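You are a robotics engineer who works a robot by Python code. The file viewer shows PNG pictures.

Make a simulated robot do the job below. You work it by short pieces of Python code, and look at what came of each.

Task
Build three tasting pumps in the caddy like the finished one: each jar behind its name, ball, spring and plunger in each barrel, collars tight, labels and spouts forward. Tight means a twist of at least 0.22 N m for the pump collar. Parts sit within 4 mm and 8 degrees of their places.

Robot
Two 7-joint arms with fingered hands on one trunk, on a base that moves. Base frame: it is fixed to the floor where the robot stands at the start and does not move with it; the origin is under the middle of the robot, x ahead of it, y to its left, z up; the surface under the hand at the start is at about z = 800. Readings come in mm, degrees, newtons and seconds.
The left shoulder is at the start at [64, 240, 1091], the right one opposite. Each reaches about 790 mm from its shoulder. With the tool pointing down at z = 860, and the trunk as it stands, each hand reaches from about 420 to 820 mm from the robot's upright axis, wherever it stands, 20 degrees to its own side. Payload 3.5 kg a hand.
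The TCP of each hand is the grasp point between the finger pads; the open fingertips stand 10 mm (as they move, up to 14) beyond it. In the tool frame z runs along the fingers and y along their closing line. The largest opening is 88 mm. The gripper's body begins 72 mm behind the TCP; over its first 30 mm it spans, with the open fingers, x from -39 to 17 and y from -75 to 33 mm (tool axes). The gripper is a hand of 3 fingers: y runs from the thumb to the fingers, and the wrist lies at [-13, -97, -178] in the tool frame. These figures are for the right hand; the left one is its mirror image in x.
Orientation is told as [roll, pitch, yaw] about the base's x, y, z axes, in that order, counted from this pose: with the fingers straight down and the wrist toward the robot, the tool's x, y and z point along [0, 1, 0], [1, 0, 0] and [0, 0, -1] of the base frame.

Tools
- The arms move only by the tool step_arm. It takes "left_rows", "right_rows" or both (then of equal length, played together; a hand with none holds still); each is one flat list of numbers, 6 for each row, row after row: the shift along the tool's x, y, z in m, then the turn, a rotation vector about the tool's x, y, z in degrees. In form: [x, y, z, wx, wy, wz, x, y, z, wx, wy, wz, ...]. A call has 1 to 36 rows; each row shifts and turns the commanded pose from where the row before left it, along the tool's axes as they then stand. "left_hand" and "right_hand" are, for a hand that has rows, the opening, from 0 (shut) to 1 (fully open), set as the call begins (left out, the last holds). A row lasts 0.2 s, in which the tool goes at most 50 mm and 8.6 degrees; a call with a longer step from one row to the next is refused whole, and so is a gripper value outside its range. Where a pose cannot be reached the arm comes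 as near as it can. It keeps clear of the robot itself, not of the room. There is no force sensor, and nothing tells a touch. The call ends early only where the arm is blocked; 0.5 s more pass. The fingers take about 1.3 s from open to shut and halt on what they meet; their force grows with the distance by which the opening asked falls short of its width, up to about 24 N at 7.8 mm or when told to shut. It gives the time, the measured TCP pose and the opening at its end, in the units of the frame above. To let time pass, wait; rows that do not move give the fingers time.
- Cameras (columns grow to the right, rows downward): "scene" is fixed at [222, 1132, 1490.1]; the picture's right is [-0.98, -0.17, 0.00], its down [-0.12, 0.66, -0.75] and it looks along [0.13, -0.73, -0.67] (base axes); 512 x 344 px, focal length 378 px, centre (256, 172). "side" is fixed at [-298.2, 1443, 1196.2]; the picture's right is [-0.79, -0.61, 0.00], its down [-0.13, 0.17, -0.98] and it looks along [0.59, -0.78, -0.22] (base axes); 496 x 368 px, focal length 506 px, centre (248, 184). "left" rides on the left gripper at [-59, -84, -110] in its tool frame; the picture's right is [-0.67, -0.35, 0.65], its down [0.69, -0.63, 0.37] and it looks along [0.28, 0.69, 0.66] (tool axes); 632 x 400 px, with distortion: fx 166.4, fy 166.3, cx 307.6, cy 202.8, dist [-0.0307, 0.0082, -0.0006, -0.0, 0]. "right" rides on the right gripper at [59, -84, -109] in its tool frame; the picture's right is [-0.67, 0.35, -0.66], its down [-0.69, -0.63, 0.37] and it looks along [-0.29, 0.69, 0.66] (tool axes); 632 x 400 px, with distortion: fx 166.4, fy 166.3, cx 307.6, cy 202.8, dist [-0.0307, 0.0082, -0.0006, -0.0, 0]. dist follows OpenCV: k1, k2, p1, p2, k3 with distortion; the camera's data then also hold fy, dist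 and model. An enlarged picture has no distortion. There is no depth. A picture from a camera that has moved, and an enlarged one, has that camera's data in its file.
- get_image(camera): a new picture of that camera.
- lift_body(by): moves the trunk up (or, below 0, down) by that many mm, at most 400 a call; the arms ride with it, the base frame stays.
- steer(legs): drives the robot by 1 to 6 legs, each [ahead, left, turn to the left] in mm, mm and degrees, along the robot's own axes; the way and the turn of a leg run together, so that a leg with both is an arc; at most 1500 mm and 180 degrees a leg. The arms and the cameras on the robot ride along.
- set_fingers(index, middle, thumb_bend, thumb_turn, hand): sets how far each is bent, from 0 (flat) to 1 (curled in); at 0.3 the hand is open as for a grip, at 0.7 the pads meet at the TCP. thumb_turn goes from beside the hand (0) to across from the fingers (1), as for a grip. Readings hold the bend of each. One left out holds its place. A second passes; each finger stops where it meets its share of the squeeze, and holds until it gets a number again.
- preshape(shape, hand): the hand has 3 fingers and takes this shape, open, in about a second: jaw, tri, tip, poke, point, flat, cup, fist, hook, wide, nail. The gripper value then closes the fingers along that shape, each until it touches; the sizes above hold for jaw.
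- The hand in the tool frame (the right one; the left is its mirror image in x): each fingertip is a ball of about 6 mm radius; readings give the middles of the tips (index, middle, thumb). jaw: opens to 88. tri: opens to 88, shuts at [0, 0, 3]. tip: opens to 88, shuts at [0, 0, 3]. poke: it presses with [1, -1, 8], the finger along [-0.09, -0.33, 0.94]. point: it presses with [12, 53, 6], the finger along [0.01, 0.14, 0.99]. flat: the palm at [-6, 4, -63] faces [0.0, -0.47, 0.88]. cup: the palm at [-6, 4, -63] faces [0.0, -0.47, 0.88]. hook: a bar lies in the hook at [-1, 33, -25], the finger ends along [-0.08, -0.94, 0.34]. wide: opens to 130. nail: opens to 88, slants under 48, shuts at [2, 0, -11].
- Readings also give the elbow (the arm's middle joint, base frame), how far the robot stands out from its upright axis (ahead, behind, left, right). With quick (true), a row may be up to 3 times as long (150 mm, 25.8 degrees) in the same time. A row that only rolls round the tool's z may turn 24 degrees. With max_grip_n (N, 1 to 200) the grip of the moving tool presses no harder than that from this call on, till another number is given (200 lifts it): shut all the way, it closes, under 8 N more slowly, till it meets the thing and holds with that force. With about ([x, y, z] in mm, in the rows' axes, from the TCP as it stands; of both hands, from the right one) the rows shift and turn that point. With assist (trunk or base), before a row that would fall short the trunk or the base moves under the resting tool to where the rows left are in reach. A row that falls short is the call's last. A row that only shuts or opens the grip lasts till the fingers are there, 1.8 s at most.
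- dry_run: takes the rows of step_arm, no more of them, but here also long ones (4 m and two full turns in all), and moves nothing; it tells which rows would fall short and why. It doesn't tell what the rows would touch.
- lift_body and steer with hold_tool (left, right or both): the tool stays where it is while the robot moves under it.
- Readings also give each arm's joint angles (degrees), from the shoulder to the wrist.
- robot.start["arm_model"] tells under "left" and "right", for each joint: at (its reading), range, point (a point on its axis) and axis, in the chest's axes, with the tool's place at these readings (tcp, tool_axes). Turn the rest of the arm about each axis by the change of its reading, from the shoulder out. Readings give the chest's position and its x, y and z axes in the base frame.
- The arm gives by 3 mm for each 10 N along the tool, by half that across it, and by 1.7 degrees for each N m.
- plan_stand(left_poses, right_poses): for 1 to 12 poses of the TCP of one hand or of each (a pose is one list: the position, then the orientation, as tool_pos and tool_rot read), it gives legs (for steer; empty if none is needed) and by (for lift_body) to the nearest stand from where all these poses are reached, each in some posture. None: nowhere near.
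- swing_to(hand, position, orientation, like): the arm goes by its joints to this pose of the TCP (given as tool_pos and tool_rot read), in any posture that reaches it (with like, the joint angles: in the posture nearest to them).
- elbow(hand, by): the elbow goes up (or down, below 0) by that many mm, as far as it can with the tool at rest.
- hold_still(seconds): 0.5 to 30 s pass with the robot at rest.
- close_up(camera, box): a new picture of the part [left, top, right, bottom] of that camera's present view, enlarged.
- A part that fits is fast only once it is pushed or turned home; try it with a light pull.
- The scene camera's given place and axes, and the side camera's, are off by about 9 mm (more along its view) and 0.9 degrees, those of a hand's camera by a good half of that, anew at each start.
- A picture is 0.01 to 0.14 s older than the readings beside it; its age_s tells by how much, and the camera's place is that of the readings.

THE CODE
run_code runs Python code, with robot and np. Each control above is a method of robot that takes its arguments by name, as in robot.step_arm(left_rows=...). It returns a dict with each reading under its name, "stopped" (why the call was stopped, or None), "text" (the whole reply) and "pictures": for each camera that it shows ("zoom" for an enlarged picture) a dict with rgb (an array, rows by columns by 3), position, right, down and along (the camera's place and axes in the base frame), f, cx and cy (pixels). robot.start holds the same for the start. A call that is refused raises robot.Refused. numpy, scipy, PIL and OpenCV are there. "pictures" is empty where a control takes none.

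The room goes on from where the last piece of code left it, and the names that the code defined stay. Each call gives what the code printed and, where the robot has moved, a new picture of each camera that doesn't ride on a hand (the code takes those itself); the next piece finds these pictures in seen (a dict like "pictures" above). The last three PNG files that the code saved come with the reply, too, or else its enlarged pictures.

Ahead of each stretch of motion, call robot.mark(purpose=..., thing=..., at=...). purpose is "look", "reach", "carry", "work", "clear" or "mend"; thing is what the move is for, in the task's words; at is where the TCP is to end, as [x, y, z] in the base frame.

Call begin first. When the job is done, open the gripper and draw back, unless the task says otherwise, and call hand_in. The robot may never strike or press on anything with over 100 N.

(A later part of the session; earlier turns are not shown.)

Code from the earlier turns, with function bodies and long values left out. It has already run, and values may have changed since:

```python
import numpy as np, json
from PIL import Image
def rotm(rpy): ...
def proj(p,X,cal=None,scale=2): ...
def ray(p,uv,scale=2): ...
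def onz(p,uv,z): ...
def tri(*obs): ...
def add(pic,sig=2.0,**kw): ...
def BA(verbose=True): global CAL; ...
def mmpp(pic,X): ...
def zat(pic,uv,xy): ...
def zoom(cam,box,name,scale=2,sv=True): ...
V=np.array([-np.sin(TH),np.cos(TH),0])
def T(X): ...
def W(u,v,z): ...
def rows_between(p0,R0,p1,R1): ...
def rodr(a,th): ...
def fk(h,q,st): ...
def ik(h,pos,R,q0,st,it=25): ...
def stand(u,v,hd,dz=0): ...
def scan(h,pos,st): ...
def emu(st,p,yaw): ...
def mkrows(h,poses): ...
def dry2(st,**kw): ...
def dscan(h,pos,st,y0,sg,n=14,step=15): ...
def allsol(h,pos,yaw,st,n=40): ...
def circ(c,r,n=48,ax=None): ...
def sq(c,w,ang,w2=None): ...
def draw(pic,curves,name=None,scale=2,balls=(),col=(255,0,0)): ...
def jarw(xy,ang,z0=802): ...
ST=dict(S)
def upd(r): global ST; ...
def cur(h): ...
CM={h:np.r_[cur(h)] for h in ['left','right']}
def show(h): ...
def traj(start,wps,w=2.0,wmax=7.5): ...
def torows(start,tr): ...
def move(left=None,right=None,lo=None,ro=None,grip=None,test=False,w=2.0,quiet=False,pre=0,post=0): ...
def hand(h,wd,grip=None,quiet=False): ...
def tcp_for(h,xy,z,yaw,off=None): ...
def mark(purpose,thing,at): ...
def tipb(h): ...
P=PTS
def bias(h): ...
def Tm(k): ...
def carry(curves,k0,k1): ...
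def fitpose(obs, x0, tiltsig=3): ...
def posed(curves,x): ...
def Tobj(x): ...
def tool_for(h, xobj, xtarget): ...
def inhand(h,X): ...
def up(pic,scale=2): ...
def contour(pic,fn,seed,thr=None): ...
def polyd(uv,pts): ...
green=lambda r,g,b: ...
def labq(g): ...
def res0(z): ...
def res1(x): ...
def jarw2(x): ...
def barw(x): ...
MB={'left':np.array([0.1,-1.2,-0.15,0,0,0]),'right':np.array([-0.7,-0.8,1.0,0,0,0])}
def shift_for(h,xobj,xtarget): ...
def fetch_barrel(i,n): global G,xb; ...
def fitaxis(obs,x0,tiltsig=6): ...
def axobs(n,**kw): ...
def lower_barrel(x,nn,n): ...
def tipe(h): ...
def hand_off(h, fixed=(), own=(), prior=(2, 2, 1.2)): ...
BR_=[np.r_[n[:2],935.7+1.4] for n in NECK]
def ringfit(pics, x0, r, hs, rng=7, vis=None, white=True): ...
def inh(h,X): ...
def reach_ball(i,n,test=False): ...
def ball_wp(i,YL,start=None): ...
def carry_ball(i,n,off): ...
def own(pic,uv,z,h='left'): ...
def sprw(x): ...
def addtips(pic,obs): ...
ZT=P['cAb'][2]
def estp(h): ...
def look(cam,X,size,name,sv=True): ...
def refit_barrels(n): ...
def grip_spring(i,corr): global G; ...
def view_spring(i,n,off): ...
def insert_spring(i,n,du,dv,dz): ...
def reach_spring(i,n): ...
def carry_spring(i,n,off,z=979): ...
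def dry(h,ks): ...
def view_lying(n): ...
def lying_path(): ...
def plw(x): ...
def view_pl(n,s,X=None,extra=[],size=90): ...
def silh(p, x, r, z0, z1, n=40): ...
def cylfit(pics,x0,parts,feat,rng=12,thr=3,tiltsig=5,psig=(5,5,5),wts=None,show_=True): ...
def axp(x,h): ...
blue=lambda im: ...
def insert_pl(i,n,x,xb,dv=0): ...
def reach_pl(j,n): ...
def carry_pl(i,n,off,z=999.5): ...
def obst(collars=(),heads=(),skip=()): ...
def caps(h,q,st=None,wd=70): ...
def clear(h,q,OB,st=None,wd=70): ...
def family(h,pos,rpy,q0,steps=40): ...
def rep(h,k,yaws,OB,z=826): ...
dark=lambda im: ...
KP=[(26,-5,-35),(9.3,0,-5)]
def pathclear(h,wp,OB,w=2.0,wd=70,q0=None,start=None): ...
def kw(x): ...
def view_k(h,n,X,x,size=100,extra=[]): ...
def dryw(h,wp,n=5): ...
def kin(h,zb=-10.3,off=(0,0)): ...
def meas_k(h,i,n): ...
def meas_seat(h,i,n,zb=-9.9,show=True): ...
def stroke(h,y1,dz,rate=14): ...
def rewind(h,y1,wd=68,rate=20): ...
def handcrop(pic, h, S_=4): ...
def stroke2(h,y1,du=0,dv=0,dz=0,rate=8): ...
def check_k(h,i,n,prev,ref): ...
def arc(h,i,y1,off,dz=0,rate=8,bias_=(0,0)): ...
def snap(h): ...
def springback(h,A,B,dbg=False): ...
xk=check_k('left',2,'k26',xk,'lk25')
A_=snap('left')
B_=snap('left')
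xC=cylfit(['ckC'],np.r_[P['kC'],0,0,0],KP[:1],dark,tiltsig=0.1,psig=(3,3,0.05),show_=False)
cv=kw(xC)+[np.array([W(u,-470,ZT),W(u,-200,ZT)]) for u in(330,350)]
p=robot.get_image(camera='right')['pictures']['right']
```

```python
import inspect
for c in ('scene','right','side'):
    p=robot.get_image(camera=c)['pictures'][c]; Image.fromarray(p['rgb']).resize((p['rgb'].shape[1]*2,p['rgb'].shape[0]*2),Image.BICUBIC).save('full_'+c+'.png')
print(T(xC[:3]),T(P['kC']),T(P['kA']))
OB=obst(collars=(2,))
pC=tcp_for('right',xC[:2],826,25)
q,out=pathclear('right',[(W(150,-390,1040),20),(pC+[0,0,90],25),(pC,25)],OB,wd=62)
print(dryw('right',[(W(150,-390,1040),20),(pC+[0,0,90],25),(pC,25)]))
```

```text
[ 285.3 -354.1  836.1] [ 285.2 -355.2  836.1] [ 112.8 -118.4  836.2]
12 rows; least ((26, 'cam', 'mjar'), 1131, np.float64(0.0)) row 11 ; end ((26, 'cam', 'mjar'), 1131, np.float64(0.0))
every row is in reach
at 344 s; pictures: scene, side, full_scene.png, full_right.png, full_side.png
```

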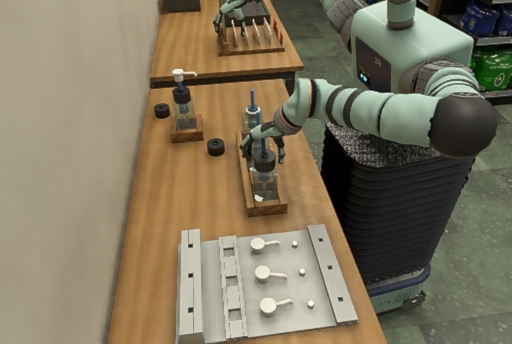

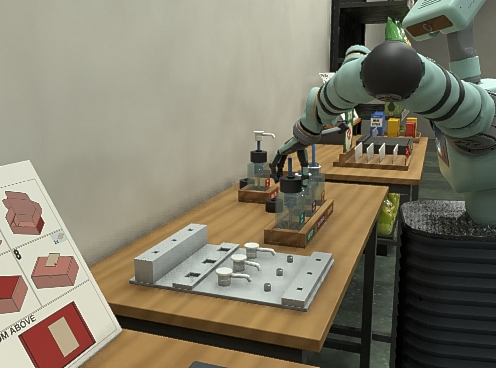

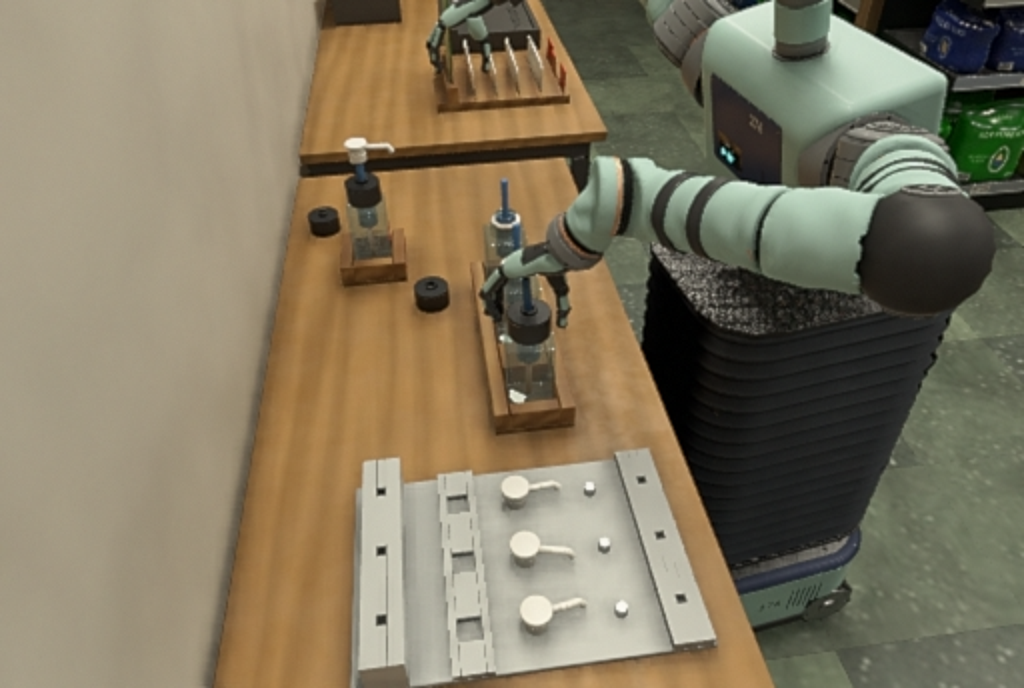

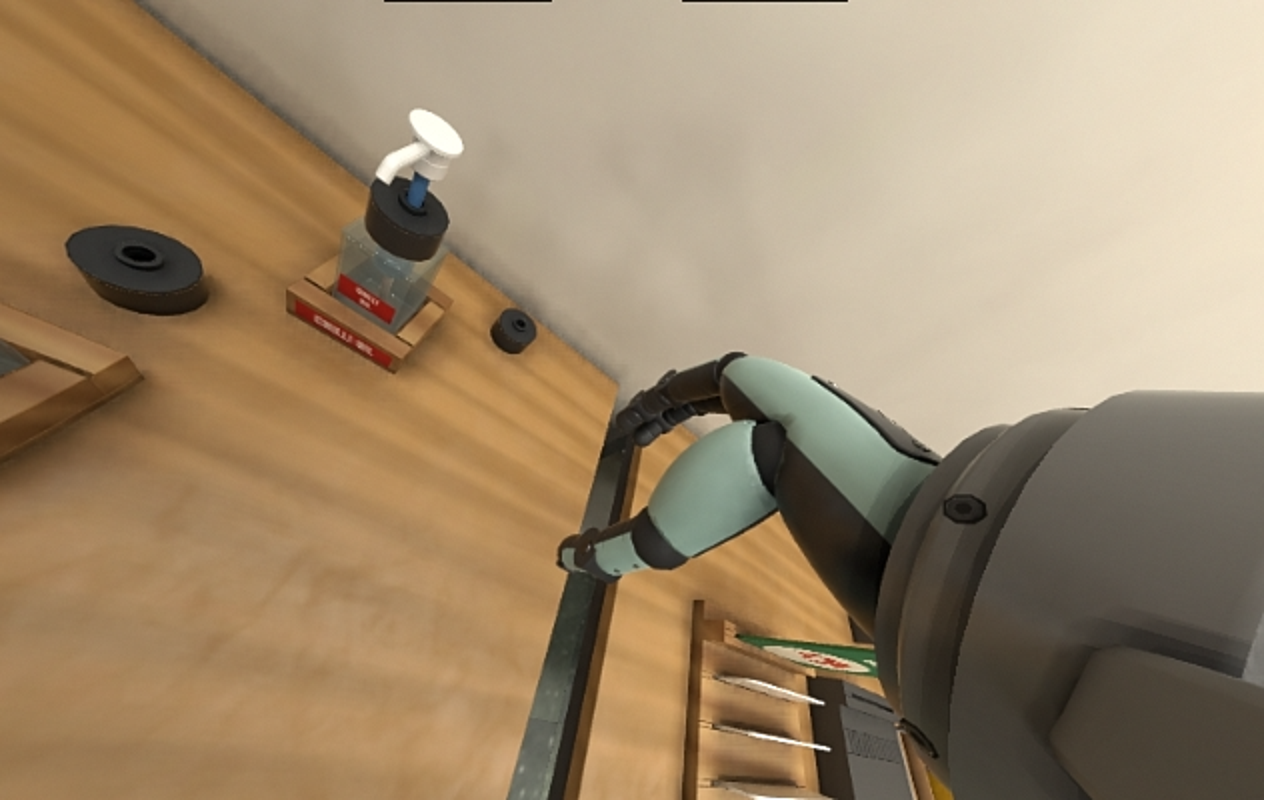

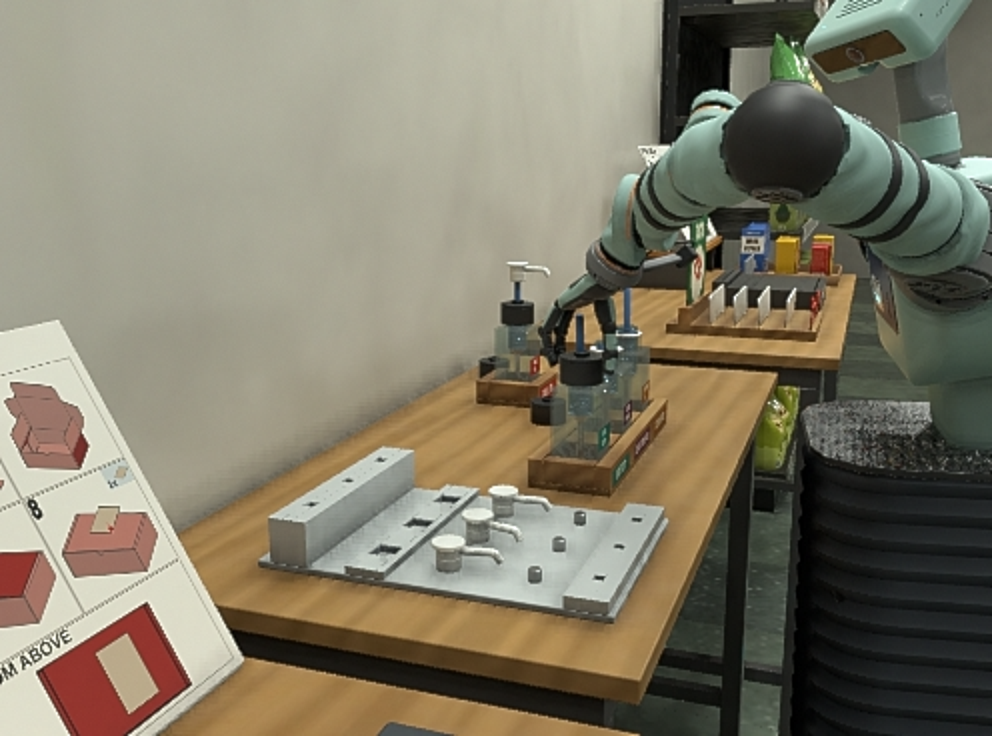

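```python
cams=[np.array([222,1132,1490.1]),np.array([-298.2,1443,1196.2])]
print([T(c) for c in cams])
def sight(h,q,tg):
    out=[]
    for c in cams:
        m=(1e9,)
        for X in tg:
            S=c+(X-c)*np.linspace(0.3,0.97,120)[:,None]
            for n,a,b,rr in caps(h,q,ST,60):
                d=b-a; s=np.clip((S-a)@d/max(d@d,1e-9),0,1); e=(np.linalg.norm(S-a-s[:,None]*d,axis=1)-rr).min()
                if e<m[0]: m=(round(e),n)
        out.append(m)
    return out
tg=[W(u,v,z) for v in(-114,0) for z in(915,960,1040) for u in(-30,30)]
for (u,v,z,y) in [(40,276,1000,17),(40,276,900,17),(40,276,900,-73),(40,351,900,-73),(40,426,900,-73),(40,351,900,-30),(40,426,900,-30),(40,426,900,17),(40,426,950,-73)]:
    wp=[(CM['left'][:3]+[0,0,15]+0*V,-7),(W(10,160,1020),-7),(W(25,240,1000),(y-7)/2),(W(u,v,z),y)]
    q,out=pathclear('left',wp,OB,wd=62); print((u,v,z,y),sight('left',q,tg),dryw('left',wp))
```

```text
[array([ 102.1,  789.1, 1490.1]), array([-305.6, 1237.5, 1196.2])]
8 rows; least ((-1, 'fing', 'collar2'), 1200, np.float64(0.0)) row 0 ; end ((133, 'thumb', 'collar2'), 1203, np.float64(0.0))
(40, 276, 1000, 17) [(-6, 'flange'), (14, 'cam')] every row is in reach
10 rows; least ((-1, 'fing', 'collar2'), 1200, np.float64(0.0)) row 0 ; end ((82, 'cam', 'collar2'), 1178, np.float64(0.0))
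(40, 276, 900, 17) [(32, 'wrist'), (-40, 'fore2')] every row is in reach
14 rows; least ((-1, 'fing', 'collar2'), 1200, np.float64(0.0)) row 0 ; end ((63, 'fing', 'jar2'), 1112, np.float64(0.0))
(40, 276, 900, -73) [(43, 'wrist'), (-42, 'fore1')] every row is in reach
14 rows; least ((-1, 'fing', 'collar2'), 1200, np.float64(0.0)) row 0 ; end ((138, 'fing', 'jar2'), 1085, np.float64(0.0))
(40, 351, 900, -73) [(88, 'wrist'), (-29, 'fore2')] every row is in reach
14 rows; least ((-1, 'fing', 'collar2'), 1200, np.float64(0.0)) row 0 ; end ((212, 'fing', 'jar2'), 1069, np.float64(0.0))
(40, 426, 900, -73) [(127, 'fore2'), (-33, 'fore2')] every row is in reach
11 rows; least ((-1, 'fing', 'collar2'), 1200, np.float64(0.0)) row 0 ; end ((158, 'fing', 'jar2'), 1151, np.float64(0.0))
(40, 351, 900, -30) [(86, 'wrist'), (-40, 'fore2')] every row is in reach
12 rows; least ((-1, 'fing', 'collar2'), 1200, np.float64(0.0)) row 0 ; end ((231, 'fing', 'jar2'), 1134, np.float64(0.0))
(40, 426, 900, -30) [(130, 'wrist'), (-40, 'fore2')] every row is in reach
12 rows; least ((-1, 'fing', 'collar2'), 1200, np.float64(0.0)) row 0 ; end ((214, 'cam', 'collar2'), 1173, np.float64(0.0))
(40, 426, 900, 17) [(109, 'wrist'), (-37, 'fore2')] every row is in reach
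14 rows; least ((-1, 'fing', 'collar2'), 1200, np.float64(0.0)) row 0 ; end ((222, 'fing', 'jar2'), 1081, np.float64(0.03))
(40, 426, 950, -73) [(91, 'wrist'), (-37, 'fore2')] every row is in reach
at 344 s; pictures: scene, side
```

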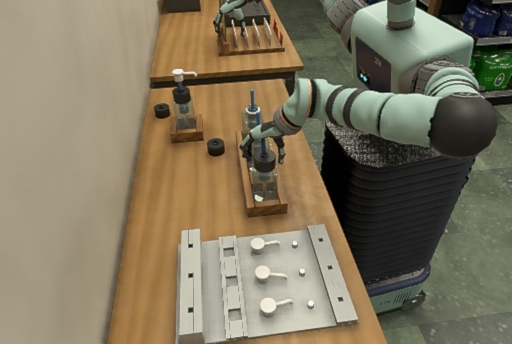

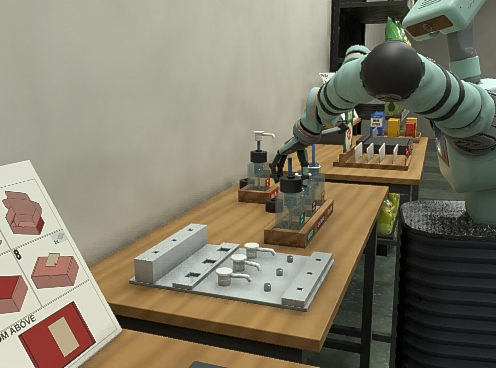

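```python
import io,contextlib
R_=[]
for u in(0,20,40):
  for v in(276,330):
    for z in(990,1020):
      for y in(-7,17):
        wp=[(CM['left'][:3]+[0,0,45],-7),(W(u,v,z),y)]
        with contextlib.redirect_stdout(io.StringIO()): q,out=pathclear('left',wp,OB,wd=62)
        s=sight('left',q,tg); R_.append((min(s[0][0],s[1][0]),(u,v,z,y),s))
for r in sorted(R_,reverse=True)[:8]: print(r)
```

```text
(22, (20, 330, 1020, 17), [(22, 'palm'), (27, 'flange')])
(21, (20, 330, 1020, -7), [(21, 'wrist'), (24, 'cam')])
(17, (0, 330, 1020, -7), [(27, 'palm'), (17, 'thumb')])
(10, (0, 330, 1020, 17), [(30, 'palm'), (10, 'thumb')])
(6, (40, 330, 1020, 17), [(6, 'wrist'), (30, 'cam')])
(4, (20, 276, 990, -7), [(11, 'wrist'), (4, 'wrist')])
(3, (40, 330, 1020, -7), [(3, 'wrist'), (24, 'cam')])
(3, (40, 330, 990, 17), [(13, 'wrist'), (3, 'cam')])
at 344 s; pictures: none, as the robot has not moved
```

```python
pl=W(20,330,1020)
mark('clear','collar of the light soy pump',pl)
move(left=[(CM['left'][:3]+[0,0,50],-7,25),(pl,0)])
mark('reach','pump collar',pC)
move(right=[(W(170,-385,1020),22),(pC+[0,0,85],25),(pC+[0,0,55],25,20)],ro=62)
X=xC[:3]+[0,0,-10]
look('scene',X,150,'c140',sv=False); look('side',X,150,'s140',sv=False); look('right',X,150,'r140',sv=False)
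x1=cylfit(['c140','r140'],xC,KP,dark,rng=12,thr=3,tiltsig=0.3,psig=(4,4,0.5),show_=False)
for c_ in 'csr': draw(c_+'140',kw(x1),balls=tipe('right'))
print(inh('right',x1[:3]))
```

```text
left t 346.8 stop None pos [ 278.   668.6 1017.5] T [  21.4  329.3 1017.5] rot [-0.1  0.  -0.1] err [ 1.5 -0.2 -2.5 -0.1  0.  -0.1] w 63.1 tips [[-4.9, 36.5, 3.3], [8.7, 37.2, 3.3], [-0.4, -37.7, 2.6]] q [109. 104. -91. 107. 123. -60.  17.] elb [-108.  655. 1194.]
right t 349.6 stop None pos [728.6  93.8 881.3] T [ 286.  -351.4  881.3] rot [ 0.2  0.  25.2] err [0.3 1.9 0.3 0.2 0.  0.2] w 64.4 tips [[5.8, 36.9, 4.4], [-8.7, 35.3, 4.3], [-0.1, -38.5, 3.0]] q [ 102.   66. -106.   71.  -98.   40. -159.] elb [ 430. -128. 1156.]
fit [ 285.7 -356.7  834.7] [-1.3 -0.1] n {'c140': 114, 'r140': 71} med 0.37 dil [0.4 1.2]
[-3.87654517 -0.50285469 46.27869178]
at 350 s; pictures: scene, side, c140.png, s140.png, r140.png
```

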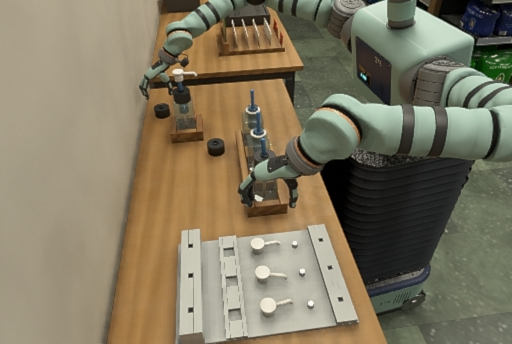

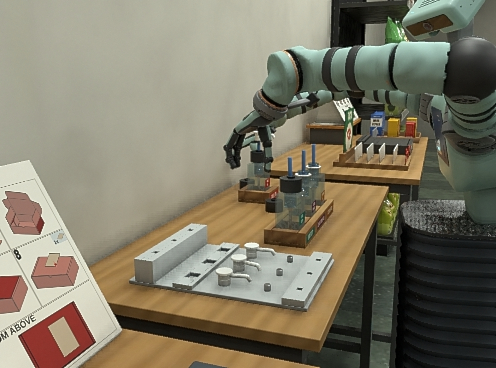

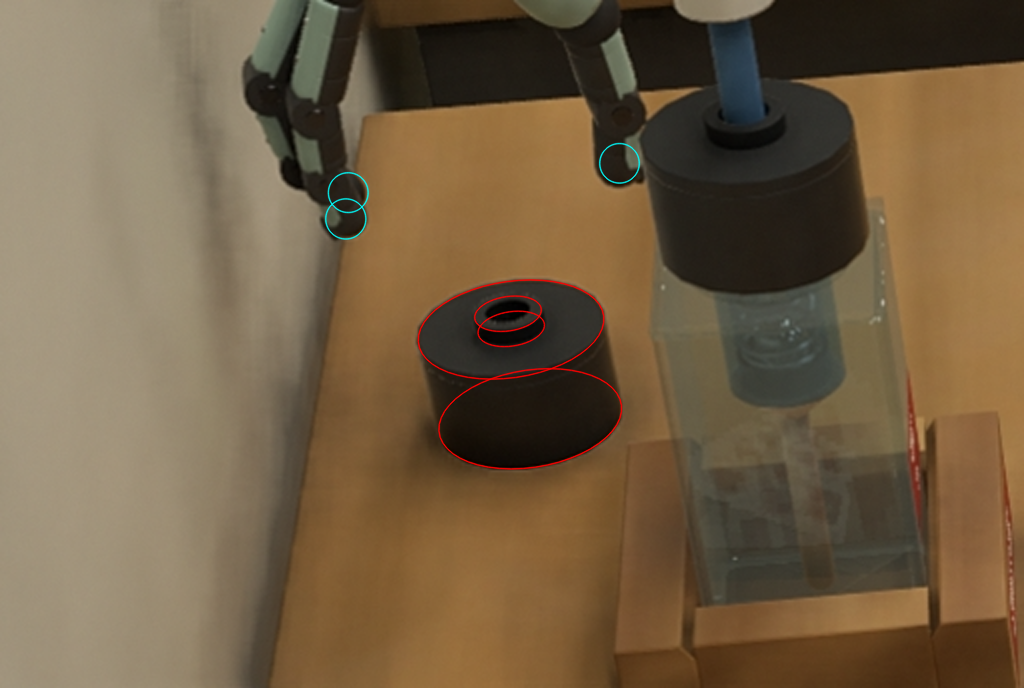

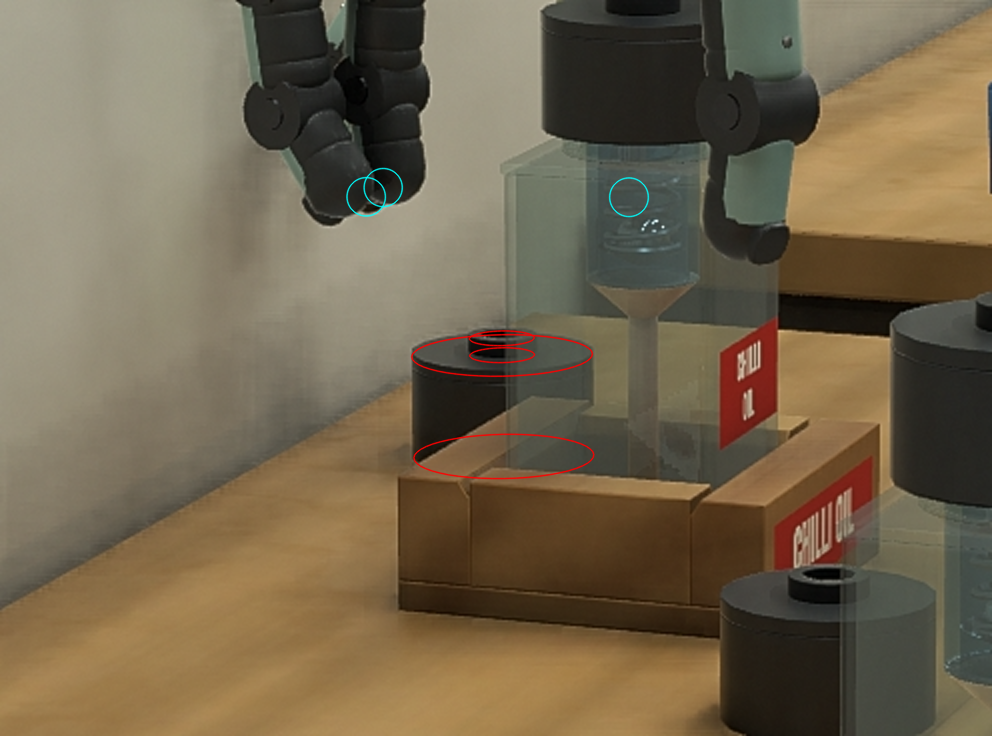

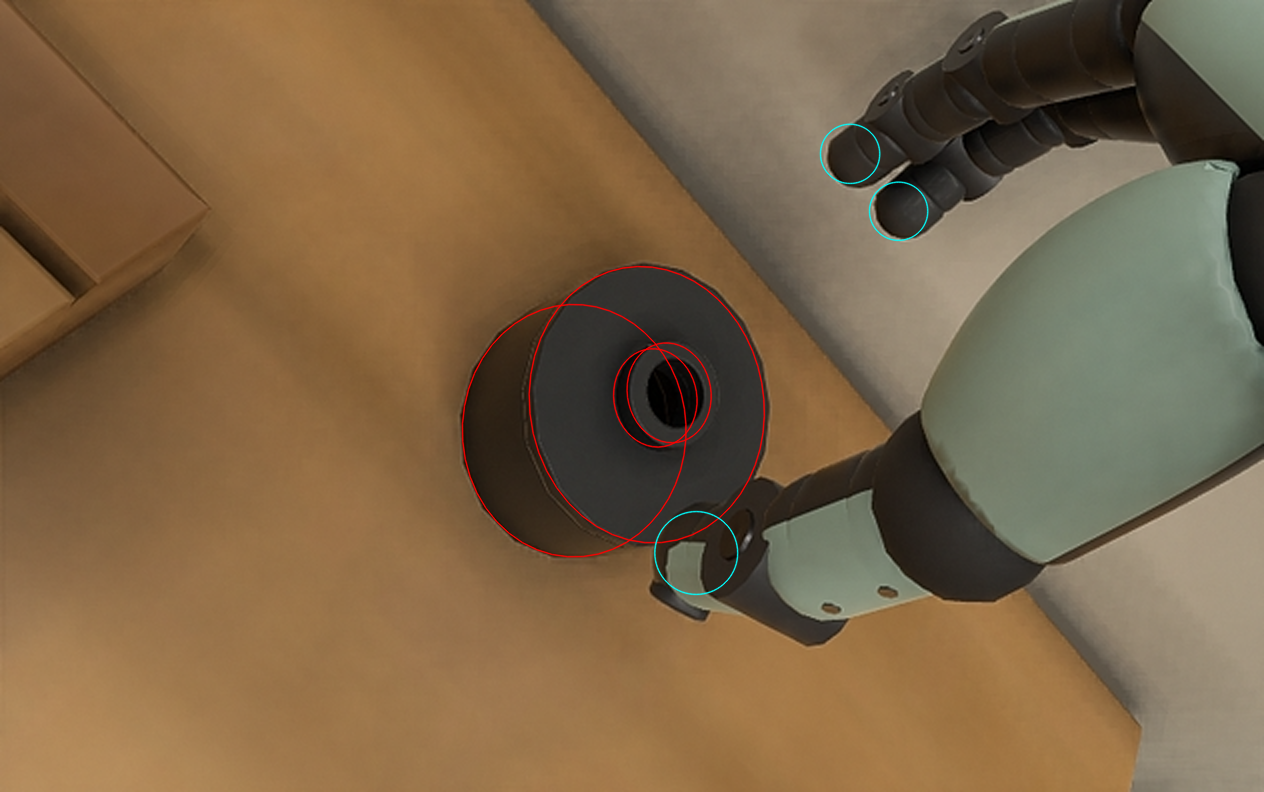

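```python
x0=xC.copy(); x0[2]=836.1; x0[3:5]=0
x1=cylfit(['c140','r140'],x0,KP,dark,rng=12,thr=3,tiltsig=0.1,psig=(4,4,0.05),show_=False); print(inh('right',x1[:3]))
x2=cylfit(['r140'],x0,KP,dark,rng=12,thr=3,tiltsig=0.1,psig=(4,4,0.05),show_=False); print(inh('right',x2[:3]))
x3=cylfit(['c140'],x0,KP,dark,rng=12,thr=3,tiltsig=0.1,psig=(4,4,0.05),show_=False); print(inh('right',x3[:3]))
print(estp('right'),CM['right'])
```

```text
fit [ 285.7 -356.7  834.7] [-1.3 -0. ] n {'c140': 114, 'r140': 70} med 0.32 dil [0.4 1.1]
[-3.89062354 -0.48626289 46.27549077]
fit [ 285.2 -357.   836.1] [-0.  0.] n {'r140': 101} med 0.22 dil [1.6]
[-4.08428626 -1.00924963 44.86784135]
fit [ 285.3 -354.3  836.1] [-1.4 -0. ] n {'c140': 114} med 0.28 dil [0.2]
[-1.43375951 -0.50140592 44.87337111]
[728.6282483   92.27046807 880.97635843   0.1          0.          25.1       ] [728.30264578  91.88772401 881.           0.           0.          25.        ]
at 350 s; pictures: none, as the robot has not moved
```

```python
p=CM['right'][:3]+rotm([0,0,25])@[-2.2,-0.6,0]; p[2]=825.5
move(right=[(p+[0,0,25],25,25),(p,25,14)])
look('right',X,130,'r141',sv=False); x2=cylfit(['r141'],x2,KP,dark,rng=12,thr=3,tiltsig=0.1,psig=(4,4,0.05),show_=False); print(inh('right',x2[:3]))
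draw('r141',kw(x2),balls=tipe('right'))
```

```text
right t 351.0 stop None pos [727.   89.8 825. ] T [ 283.3 -354.8  825. ] rot [ 0.2 -0.1 25.2] err [-1.7  0.2 -0.5  0.2 -0.1  0.2] w 64.4 tips [[5.8, 36.9, 4.4], [-8.7, 35.3, 4.3], [-0.1, -38.5, 3.0]] q [  96.   63. -106.   69. -100.   34. -154.] elb [ 434. -123. 1128.]
fit [ 285.8 -356.9  836.1] [ 0. -0.] n {'r141': 71} med 0.33 dil [1.5]
[ -1.73165245   1.31352072 -10.76206965]
at 351 s; pictures: scene, side, r141.png
```

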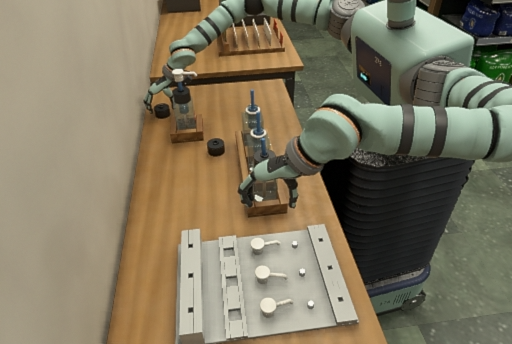

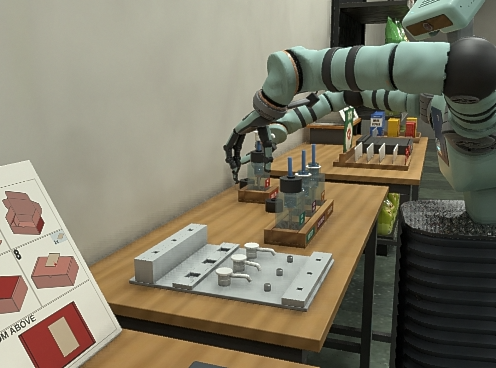

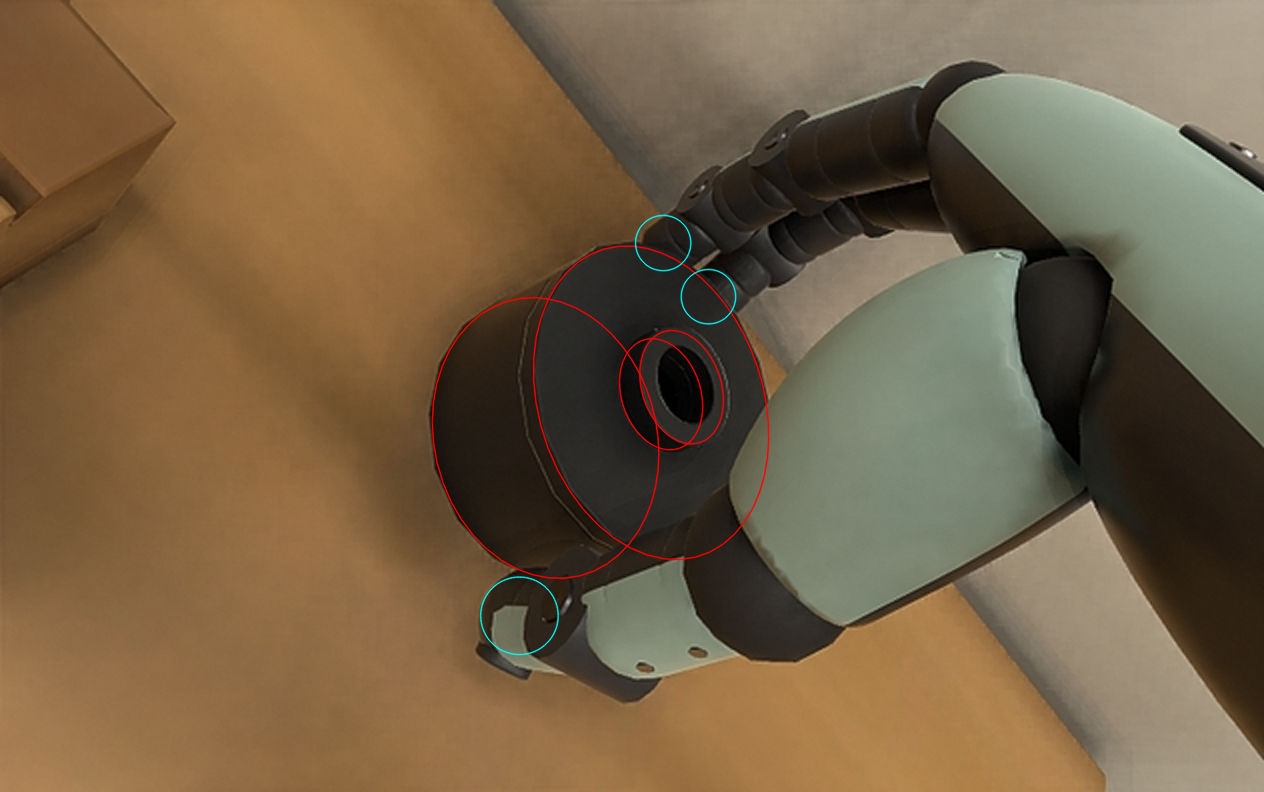

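```python
hand('right',43.5,grip=14)
look('right',X,130,'r142',sv=False); x2=cylfit(['r142'],x2,KP,dark,rng=12,thr=3,tiltsig=0.1,psig=(4,4,0.05),show_=False); print(inh('right',x2[:3]))
draw('r142',kw(x2),balls=tipe('right'))
XS={}
for i in(0,1):
    Xs=np.r_[BR_[i][:2],975]; look('scene',Xs,110,'cs%d'%i,sv=False); look('side',Xs,110,'ss%d'%i,sv=False)
    XS[i]=cylfit(['cs%d'%i,'ss%d'%i],np.r_[BR_[i][:2],1001,0,0,0],[(4.7,-0.5,-50)],blue,rng=10,tiltsig=2,psig=(3,3,1),show_=(i==0))
    print(T(axp(XS[i],-55)),T(BR_[i]))
OB0=obst(collars=(2,),skip=(0,))
p0=np.r_[BR_[0][:2],1030]
for y in(180,200,215,225):
    wp=[(p+[0,0,70],25,25),(W(200,-370,1000),35),(W(60,-300,1060),0.5*y+10,40,12),(p0+[0,0,20],y,40,12),(p0,y,15),(p0-[0,0,87],y)]
    q,out=pathclear('right',wp,OB0,wd=52); print(y,q.round(),dryw('right',wp))
```

```text
right t 352.3 stop None pos [726.8  90.  824.9] T [ 283.2 -354.5  824.9] rot [ 0.2 -0.1 25.2] err [-1.9  0.4 -0.6  0.2 -0.1  0.2] w 44.7 tips [[4.7, 27.7, 3.6], [-8.5, 29.4, 3.1], [-0.3, -30.4, 2.8]] q [  96.   63. -106.   69. -100.   34. -154.] elb [ 434. -123. 1128.]
fit [ 285.  -357.6  836.1] [ 0. -0.] n {'r142': 52} med 0.35 dil [1.9]
[ -2.52910966   0.50880639 -10.78078489]
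fit [  -0.2 -113.6  999.7] [-0.5  0.6] n {'cs0': 69, 'ss0': 64} med 0.11 dil [0.5 0.9]
[  -0.9 -113.9  944.7] [  -1.3 -113.5  938. ]
fit [  -0.8    1.4 1000. ] [-0.7  0.6] n {'cs1': 65, 'ss1': 65} med 0.21 dil [0.6 0.9]
[ -1.6   0.9 945. ] [ -0.8   1.2 938.2]
24 rows; least ((-8, 'fing', 'jar1'), 1106, np.float64(2.73)) row 23 ; end ((-8, 'fing', 'jar1'), 1106, np.float64(2.73))
180 [ 100.   29.  -79.   59.  -90.  118. -170.] right hand would fall short: row 2, 3, 4, 5, 6 (row 2: joint 7 at its end (1 is at the shoulder); short by 5.0 mm and 1.0 degrees; another posture of the arm reaches the 
26 rows; least ((13, 'fing', 'jar0'), 1146, np.float64(0.0)) row 25 ; end ((13, 'fing', 'jar0'), 1146, np.float64(0.0))
200 [104.  42. -82.  86. -87. 120.  28.] right hand would fall short: row 2, 3, 4, 5, 6 (row 2: joint 7 at its end (1 is at the shoulder); short by 5.0 mm and 1.0 degrees; another posture of the arm reaches the 
27 rows; least ((14, 'fing', 'jar0'), 1168, np.float64(0.0)) row 26 ; end ((14, 'fing', 'jar0'), 1168, np.float64(0.0))
215 [110.  39. -90.  84. -89. 125.  11.] right hand would fall short: row 2, 3, 4, 5, 6 (row 2: joint 7 at its end (1 is at the shoulder); short by 5.0 mm and 1.0 degrees; another posture of the arm reaches the 
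28 rows; least ((13, 'fing', 'jar0'), 1185, np.float64(0.0)) row 27 ; end ((13, 'fing', 'jar0'), 1185, np.float64(0.0))
225 [115.  37. -95.  84. -90. 127.   0.] right hand would fall short: row 2, 3, 4 (row 2: joint 7 at its end (1 is at the shoulder); short by 5.0 mm and 1.0 degrees; another posture of the arm reaches the last p
at 352 s; pictures: scene, side, r142.png, cs0.png, ss0.png
```

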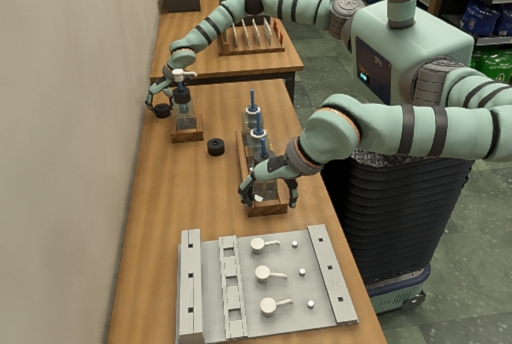

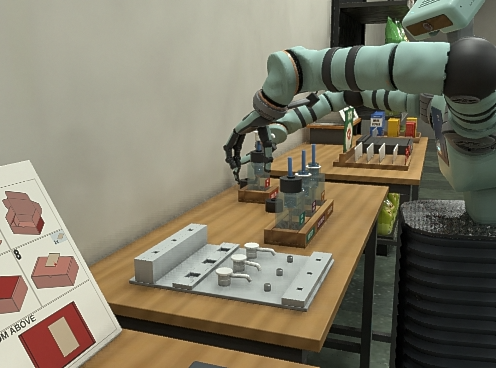

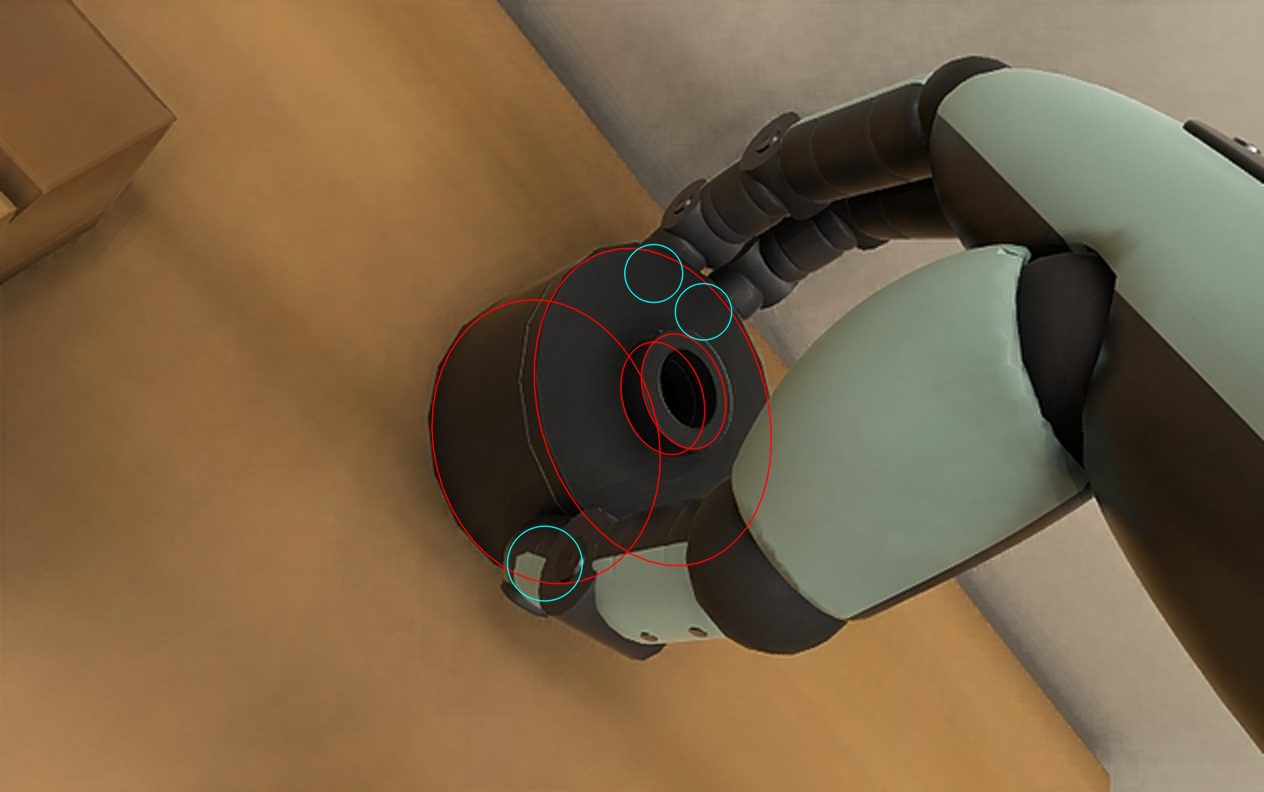

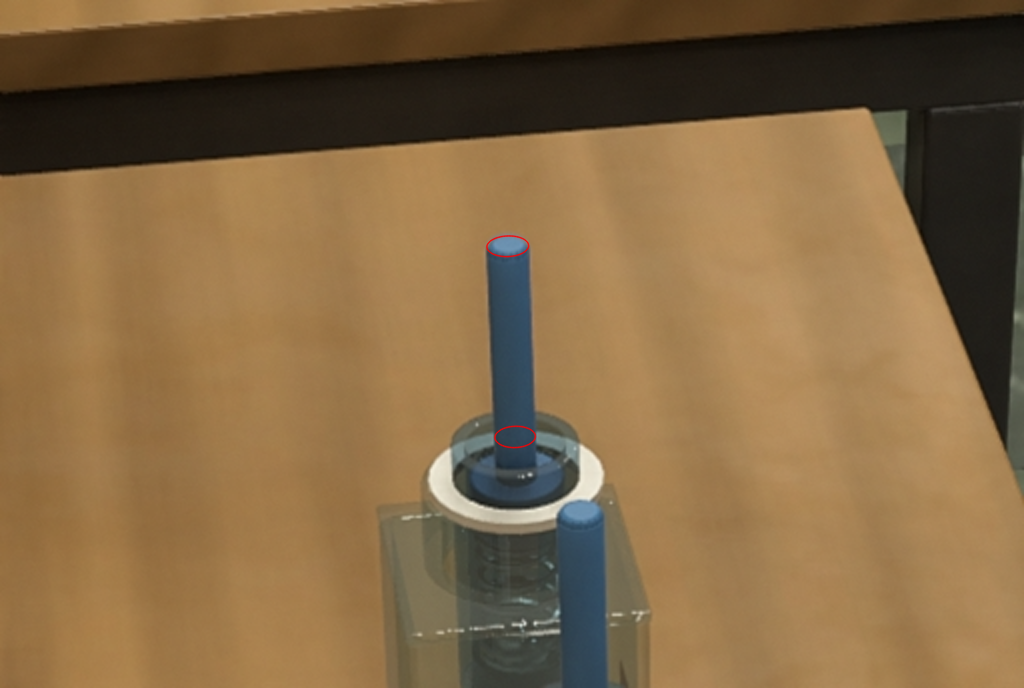

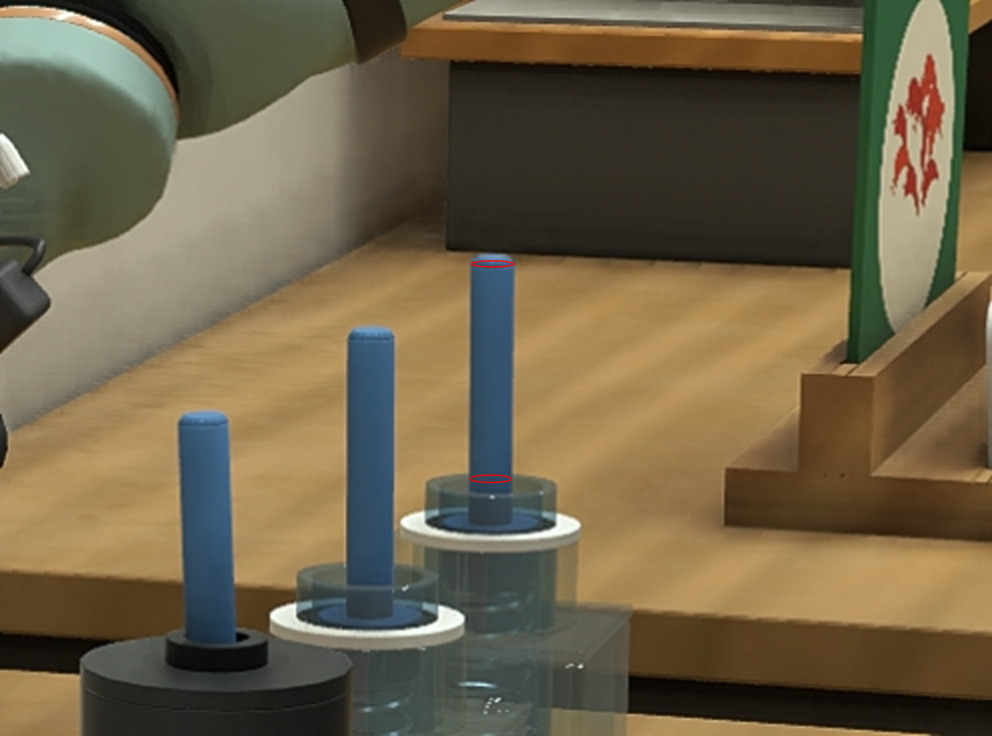

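```python
print(ST["right joints allow a turn about the tool's z of"])
def testturn(i,y0,ys,pre):
    p0=np.r_[BR_[i][:2],1030]
    wp=pre+[(p0+[0,0,15],y0),(p0-[0,0,80],y0)]+[(p0-[0,0,85],y) for y in ys]
    return dryw('right',wp),wp
pre=[(p+[0,0,70],25,25),(W(200,-370,1000),20),(W(70,-300,1055),25)]
for y0 in(20,40,60,80,100,120):
    print(y0,testturn(0,y0,[],pre)[0])
ys=list(range(0,-361,-30))
t,wp=testturn(0,20,ys,pre); print(ys,t)
q=np.array(ST['right_joint angles'],float)
for k in traj(CM['right'],[(w[0],w[1],40,15) for w in wp],1.0):
    q,e,pts=ik('right',k[:3],rotm(k[3:]),q,ST,30); print(T(k[:3]).round(),round(k[5]),q.round(),round(e,2),int(pts[3][2]),clear('right',q,OB0,wd=52)[:2])
```

```text
[90.0, 0.0]
20 every row is in reach
40 every row is in reach
60 every row is in reach
80 every row is in reach
100 right hand would fall short: row 4, 5 (row 4: joint 7 at its end (1 is at the shoulder); short by 82.0 mm and 31.0 degrees; another posture of the arm reaches the last po
120 right hand would fall short: row 4, 5 (row 4: joint 7 at its end (1 is at the shoulder); short by 116.0 mm and 57.0 degrees; another posture of the arm reaches the last p
[0, -30, -60, -90, -120, -150, -180, -210, -240, -270, -300, -330, -360] every row is in reach
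[ 285. -355.  845.] 25 [  98.   64. -107.   69.  -99.   36. -156.] 0.0 1135 [(30, 'cam', 'mcol'), (42, 'brk', 'mcol')]
[ 284. -356.  885.] 25 [ 103.   66. -107.   71.  -97.   40. -159.] 0.0 1157 [(40, 'cam', 'mhead'), (52, 'brk', 'mhead')]
[ 266. -359.  918.] 24 [ 108.   71. -110.   78. -100.   43. -156.] 0.0 1181 [(47, 'cam', 'mhead'), (58, 'brk', 'mhead')]
[ 242. -363.  949.] 22 [ 114.   76. -112.   86. -104.   47. -152.] 0.0 1203 [(71, 'cam', 'mhead'), (79, 'brk', 'mhead')]
[ 216. -367.  980.] 21 [ 121.   81. -114.   93. -107.   53. -150.] 0.0 1220 [(95, 'cam', 'mspout'), (104, 'brk', 'mspout')]
[ 189. -364. 1004.] 20 [ 126.   86. -115.  100. -109.   58. -148.] 0.0 1230 [(107, 'fing', 'mhead'), (108, 'fing', 'mhead')]
[ 156. -346. 1019.] 22 [ 131.   89. -115.  108. -113.   62. -145.] 0.0 1236 [(87, 'fing', 'mhead'), (88, 'fing', 'mhead')]
[ 123. -329. 1032.] 23 [ 135.   91. -115.  115. -115.   67. -143.] 0.0 1241 [(79, 'fing', 'mhead'), (80, 'fing', 'mhead')]
[  90. -311. 1046.] 24 [ 139.   93. -114.  122. -116.   72. -142.] 0.0 1244 [(72, 'fing', 'mspout'), (82, 'fing', 'mspout')]
[  65. -286. 1054.] 25 [ 141.   92. -112.  127. -117.   75. -137.] 0.0 1251 [(65, 'fing', 'mspout'), (74, 'fing', 'mspout')]
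[  50. -249. 1052.] 24 [ 141.   86. -110.  129. -119.   78. -128.] 0.0 1266 [(57, 'fing', 'mspout'), (64, 'fing', 'mspout')]
[  36. -212. 1050.] 23 [ 141.   79. -107.  131. -120.   80. -120.] 0.0 1281 [(67, 'fing', 'mspout'), (71, 'fing', 'mspout')]
[  22. -175. 1048.] 22 [ 141.   72. -105.  131. -120.   83. -112.] 0.0 1294 [(91, 'fing', 'mspout'), (92, 'fing', 'mspout')]
[   8. -138. 1046.] 21 [ 141.   64. -102.  129. -120.   86. -106.] 0.0 1304 [(117, 'fing', 'jar0'), (120, 'thumb', 'jar0')]
[  -1. -114. 1030.] 20 [ 140.   58. -101.  129. -122.   87. -100.] 0.0 1304 [(100, 'fing', 'jar0'), (103, 'thumb', 'jar0')]
[  -1. -114.  991.] 20 [ 136.   55. -104.  131. -128.   85.  -93.] 0.0 1289 [(61, 'fing', 'jar0'), (64, 'thumb', 'jar0')]
[  -1. -114.  956.] 18 [ 132.   52. -106.  132. -134.   85.  -87.] 0.0 1274 [(26, 'fing', 'jar0'), (29, 'thumb', 'jar0')]
[  -1. -114.  946.] 6 [ 132.   46. -107.  129. -133.   93.  -78.] 0.0 1272 [(18, 'fing', 'jar0'), (20, 'thumb', 'jar0')]
[  -1. -114.  945.] -9 [ 132.   42. -106.  124. -128.  101.  -71.] 0.0 1270 [(16, 'fing', 'jar0'), (18, 'thumb', 'jar0')]
[  -1. -114.  945.] -24 [ 132.   38. -105.  118. -123.  108.  -65.] 0.0 1266 [(16, 'fing', 'jar0'), (19, 'thumb', 'jar0')]
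[  -1. -114.  945.] -39 [ 131.   35. -105.  112. -118.  114.  -59.] 0.0 1259 [(16, 'fing', 'jar0'), (19, 'thumb', 'jar0')]
[  -1. -114.  945.] -54 [ 129.   33. -105.  106. -114.  120.  -54.] 0.0 1251 [(16, 'fing', 'jar0'), (18, 'thumb', 'jar0')]
[  -1. -114.  945.] -69 [ 127.   32. -104.   99. -110.  125.  -47.] 0.0 1240 [(15, 'fing', 'jar0'), (18, 'thumb', 'jar0')]
[  -1. -114.  945.] -84 [ 125.   31. -103.   94. -106.  129.  -40.] 0.0 1228 [(16, 'fing', 'jar0'), (18, 'thumb', 'jar0')]
[  -1. -114.  945.] -99 [ 122.   32. -101.   89. -103.  132.  -31.] 0.0 1215 [(16, 'fing', 'jar0'), (18, 'thumb', 'jar0')]
[  -1. -114.  945.] -114 [118.  34. -98.  86. -99. 133. -20.] 0.0 1199 [(16, 'fing', 'jar0'), (19, 'thumb', 'jar0')]
[  -1. -114.  945.] -129 [114.  36. -93.  84. -96. 132.  -7.] 0.0 1182 [(15, 'fing', 'jar0'), (19, 'thumb', 'jar0')]
[  -1. -114.  945.] -144 [109.  39. -88.  84. -92. 128.   9.] 0.0 1164 [(16, 'fing', 'jar0'), (18, 'thumb', 'jar0')]
[  -1. -114.  945.] -159 [104.  42. -82.  86. -89. 122.  27.] 0.0 1146 [(15, 'fing', 'jar0'), (18, 'thumb', 'jar0')]
[  -1. -114.  945.] -173 [ 99.  45. -76.  89. -86. 114.  45.] 0.0 1129 [(16, 'fing', 'jar0'), (19, 'thumb', 'jar0')]
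[  -1. -114.  945.] -188 [ 95.  49. -71.  93. -84. 105.  63.] 0.0 1116 [(15, 'fing', 'jar0'), (18, 'thumb', 'jar0')]
[  -1. -114.  945.] -203 [ 91.  53. -66.  98. -83.  95.  81.] 0.0 1106 [(17, 'fing', 'jar0'), (20, 'thumb', 'jar0')]
[  -1. -114.  945.] -218 [ 88.  57. -63. 104. -84.  85. 100.] 0.0 1099 [(15, 'fing', 'jar0'), (19, 'thumb', 'jar0')]
[  -1. -114.  945.] -233 [ 85.  60. -61. 111. -88.  76. 121.] 0.0 1098 [(16, 'fing', 'jar0'), (19, 'thumb', 'jar0')]
[  -1. -114.  945.] -248 [ 84.  63. -61. 117. -96.  69. 143.] 0.0 1101 [(15, 'fing', 'jar0'), (18, 'thumb', 'jar0')]
[  -1. -114.  945.] -263 [  84.   65.  -61.  123. -108.   66.  166.] 0.0 1103 [(16, 'fing', 'jar0'), (19, 'thumb', 'jar0')]
[  -1. -114.  945.] -278 [  64.   50.  -35.  127. -140.   99.  170.] 0.01 997 [(15, 'fing', 'jar0'), (18, 'thumb', 'jar0')]
[  -1. -114.  945.] -293 [  60.   40.  -28.  130. -162.  120.  170.] 0.07 955 [(14, 'fing', 'jar0'), (18, 'thumb', 'jar0')]
[  -1. -114.  945.] -308 [  62.   40.  -32.  133. -162.  128.  170.] 0.43 964 [(3, 'fing', 'jar0'), (22, 'fing', 'jar0')]
[  -1. -114.  945.] -323 [  65.   41.  -35.  135. -162.  136.  170.] 0.74 979 [(4, 'fing', 'jar0'), (14, 'fing', 'jar0')]
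[  -1. -114.  945.] -338 [  70.   43.  -38.  136. -162.  146.  170.] 1.01 1001 [(17, 'fing', 'jar0'), (18, 'fing', 'jar0')]
[  -1. -114.  945.] -353 [  76.   44.  -41.  134. -162.  157.  170.] 1.23 1029 [(25, 'fing', 'jar0'), (27, 'fing', 'jar0')]
[  -1. -114.  945.] -360 [  79.   44.  -43.  132. -162.  162.  170.] 1.33 1044 [(30, 'fing', 'jar0'), (32, 'fing', 'jar0')]
at 352 s; pictures: scene, side
```

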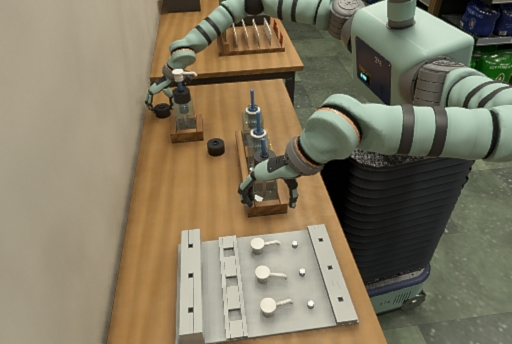

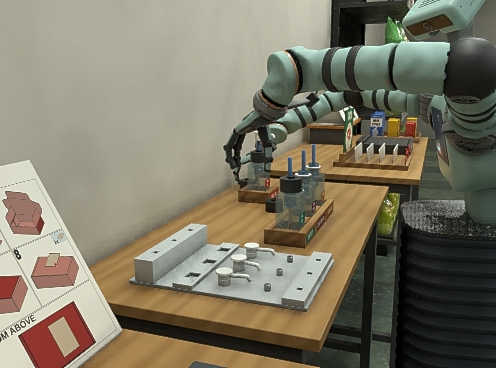

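```python
p=CM['right'][:3].copy()
y0=76
pt=tcp_for('right',XS[0][:2],1030,y0,off=[-2.3,0.5,0])-MB['right'][:3]*[1,1,0]
mark('carry','pump collar onto the sesame jar',pt-[0,0,82])
move(right=[(p+[0,0,20],25,10),(W(262,-362,930),22,30),(W(190,-365,1010),20,36),(W(70,-280,1058),35,36),(pt+[0,0,24],y0,30),(pt,y0,12)])
X=np.r_[BR_[0][:2],1010]
look('scene',X,120,'c143',sv=False); look('side',X,120,'s143',sv=False); look('right',X+[0,0,10],130,'r143',sv=False)
xk=cylfit(['c143','s143','r143'],kin('right',-10.8,(-2.5,0.5)),KP[:1],dark,rng=10,thr=5,tiltsig=3,psig=(3,3,3),show_=False)
for c_ in 'csr': draw(c_+'143',kw(xk)+posed([circ([0,0,-0.5],4.7),circ([0,0,-50],4.7)],XS[0]),balls=tipe('right'))
print('hole',T(axp(xk,-8)),'stem top',T(XS[0][:3]),'in hand',inh('right',xk[:3]).round(1))
```

```text
right t 357.9 stop None pos [ 384.2  239.1 1029.1] T [  -1.5 -112.5 1029.1] rot [ 0.2 -0.3 76.2] err [ 0.1 -0.2 -0.9  0.2 -0.3  0.2] w 44.4 tips [[4.5, 27.1, 2.8], [-9.2, 28.5, 4.5], [-0.3, -30.4, 2.8]] q [ 130.   73.  -98.  127.  -96.   50. -161.] elb [ 386. -141. 1264.]
fit [   2.1 -116.2 1039.4] [0.4 1.8] n {'c143': 58, 's143': 47, 'r143': 28} med 0.26 dil [ 1.  -1.  -2.1]
hole [   1.9 -116.1 1031.4] stem top [  -0.2 -113.6  999.7] in hand [ -4.7  -1.  -10.2]
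at 358 s; pictures: scene, side, c143.png, s143.png, r143.png
```

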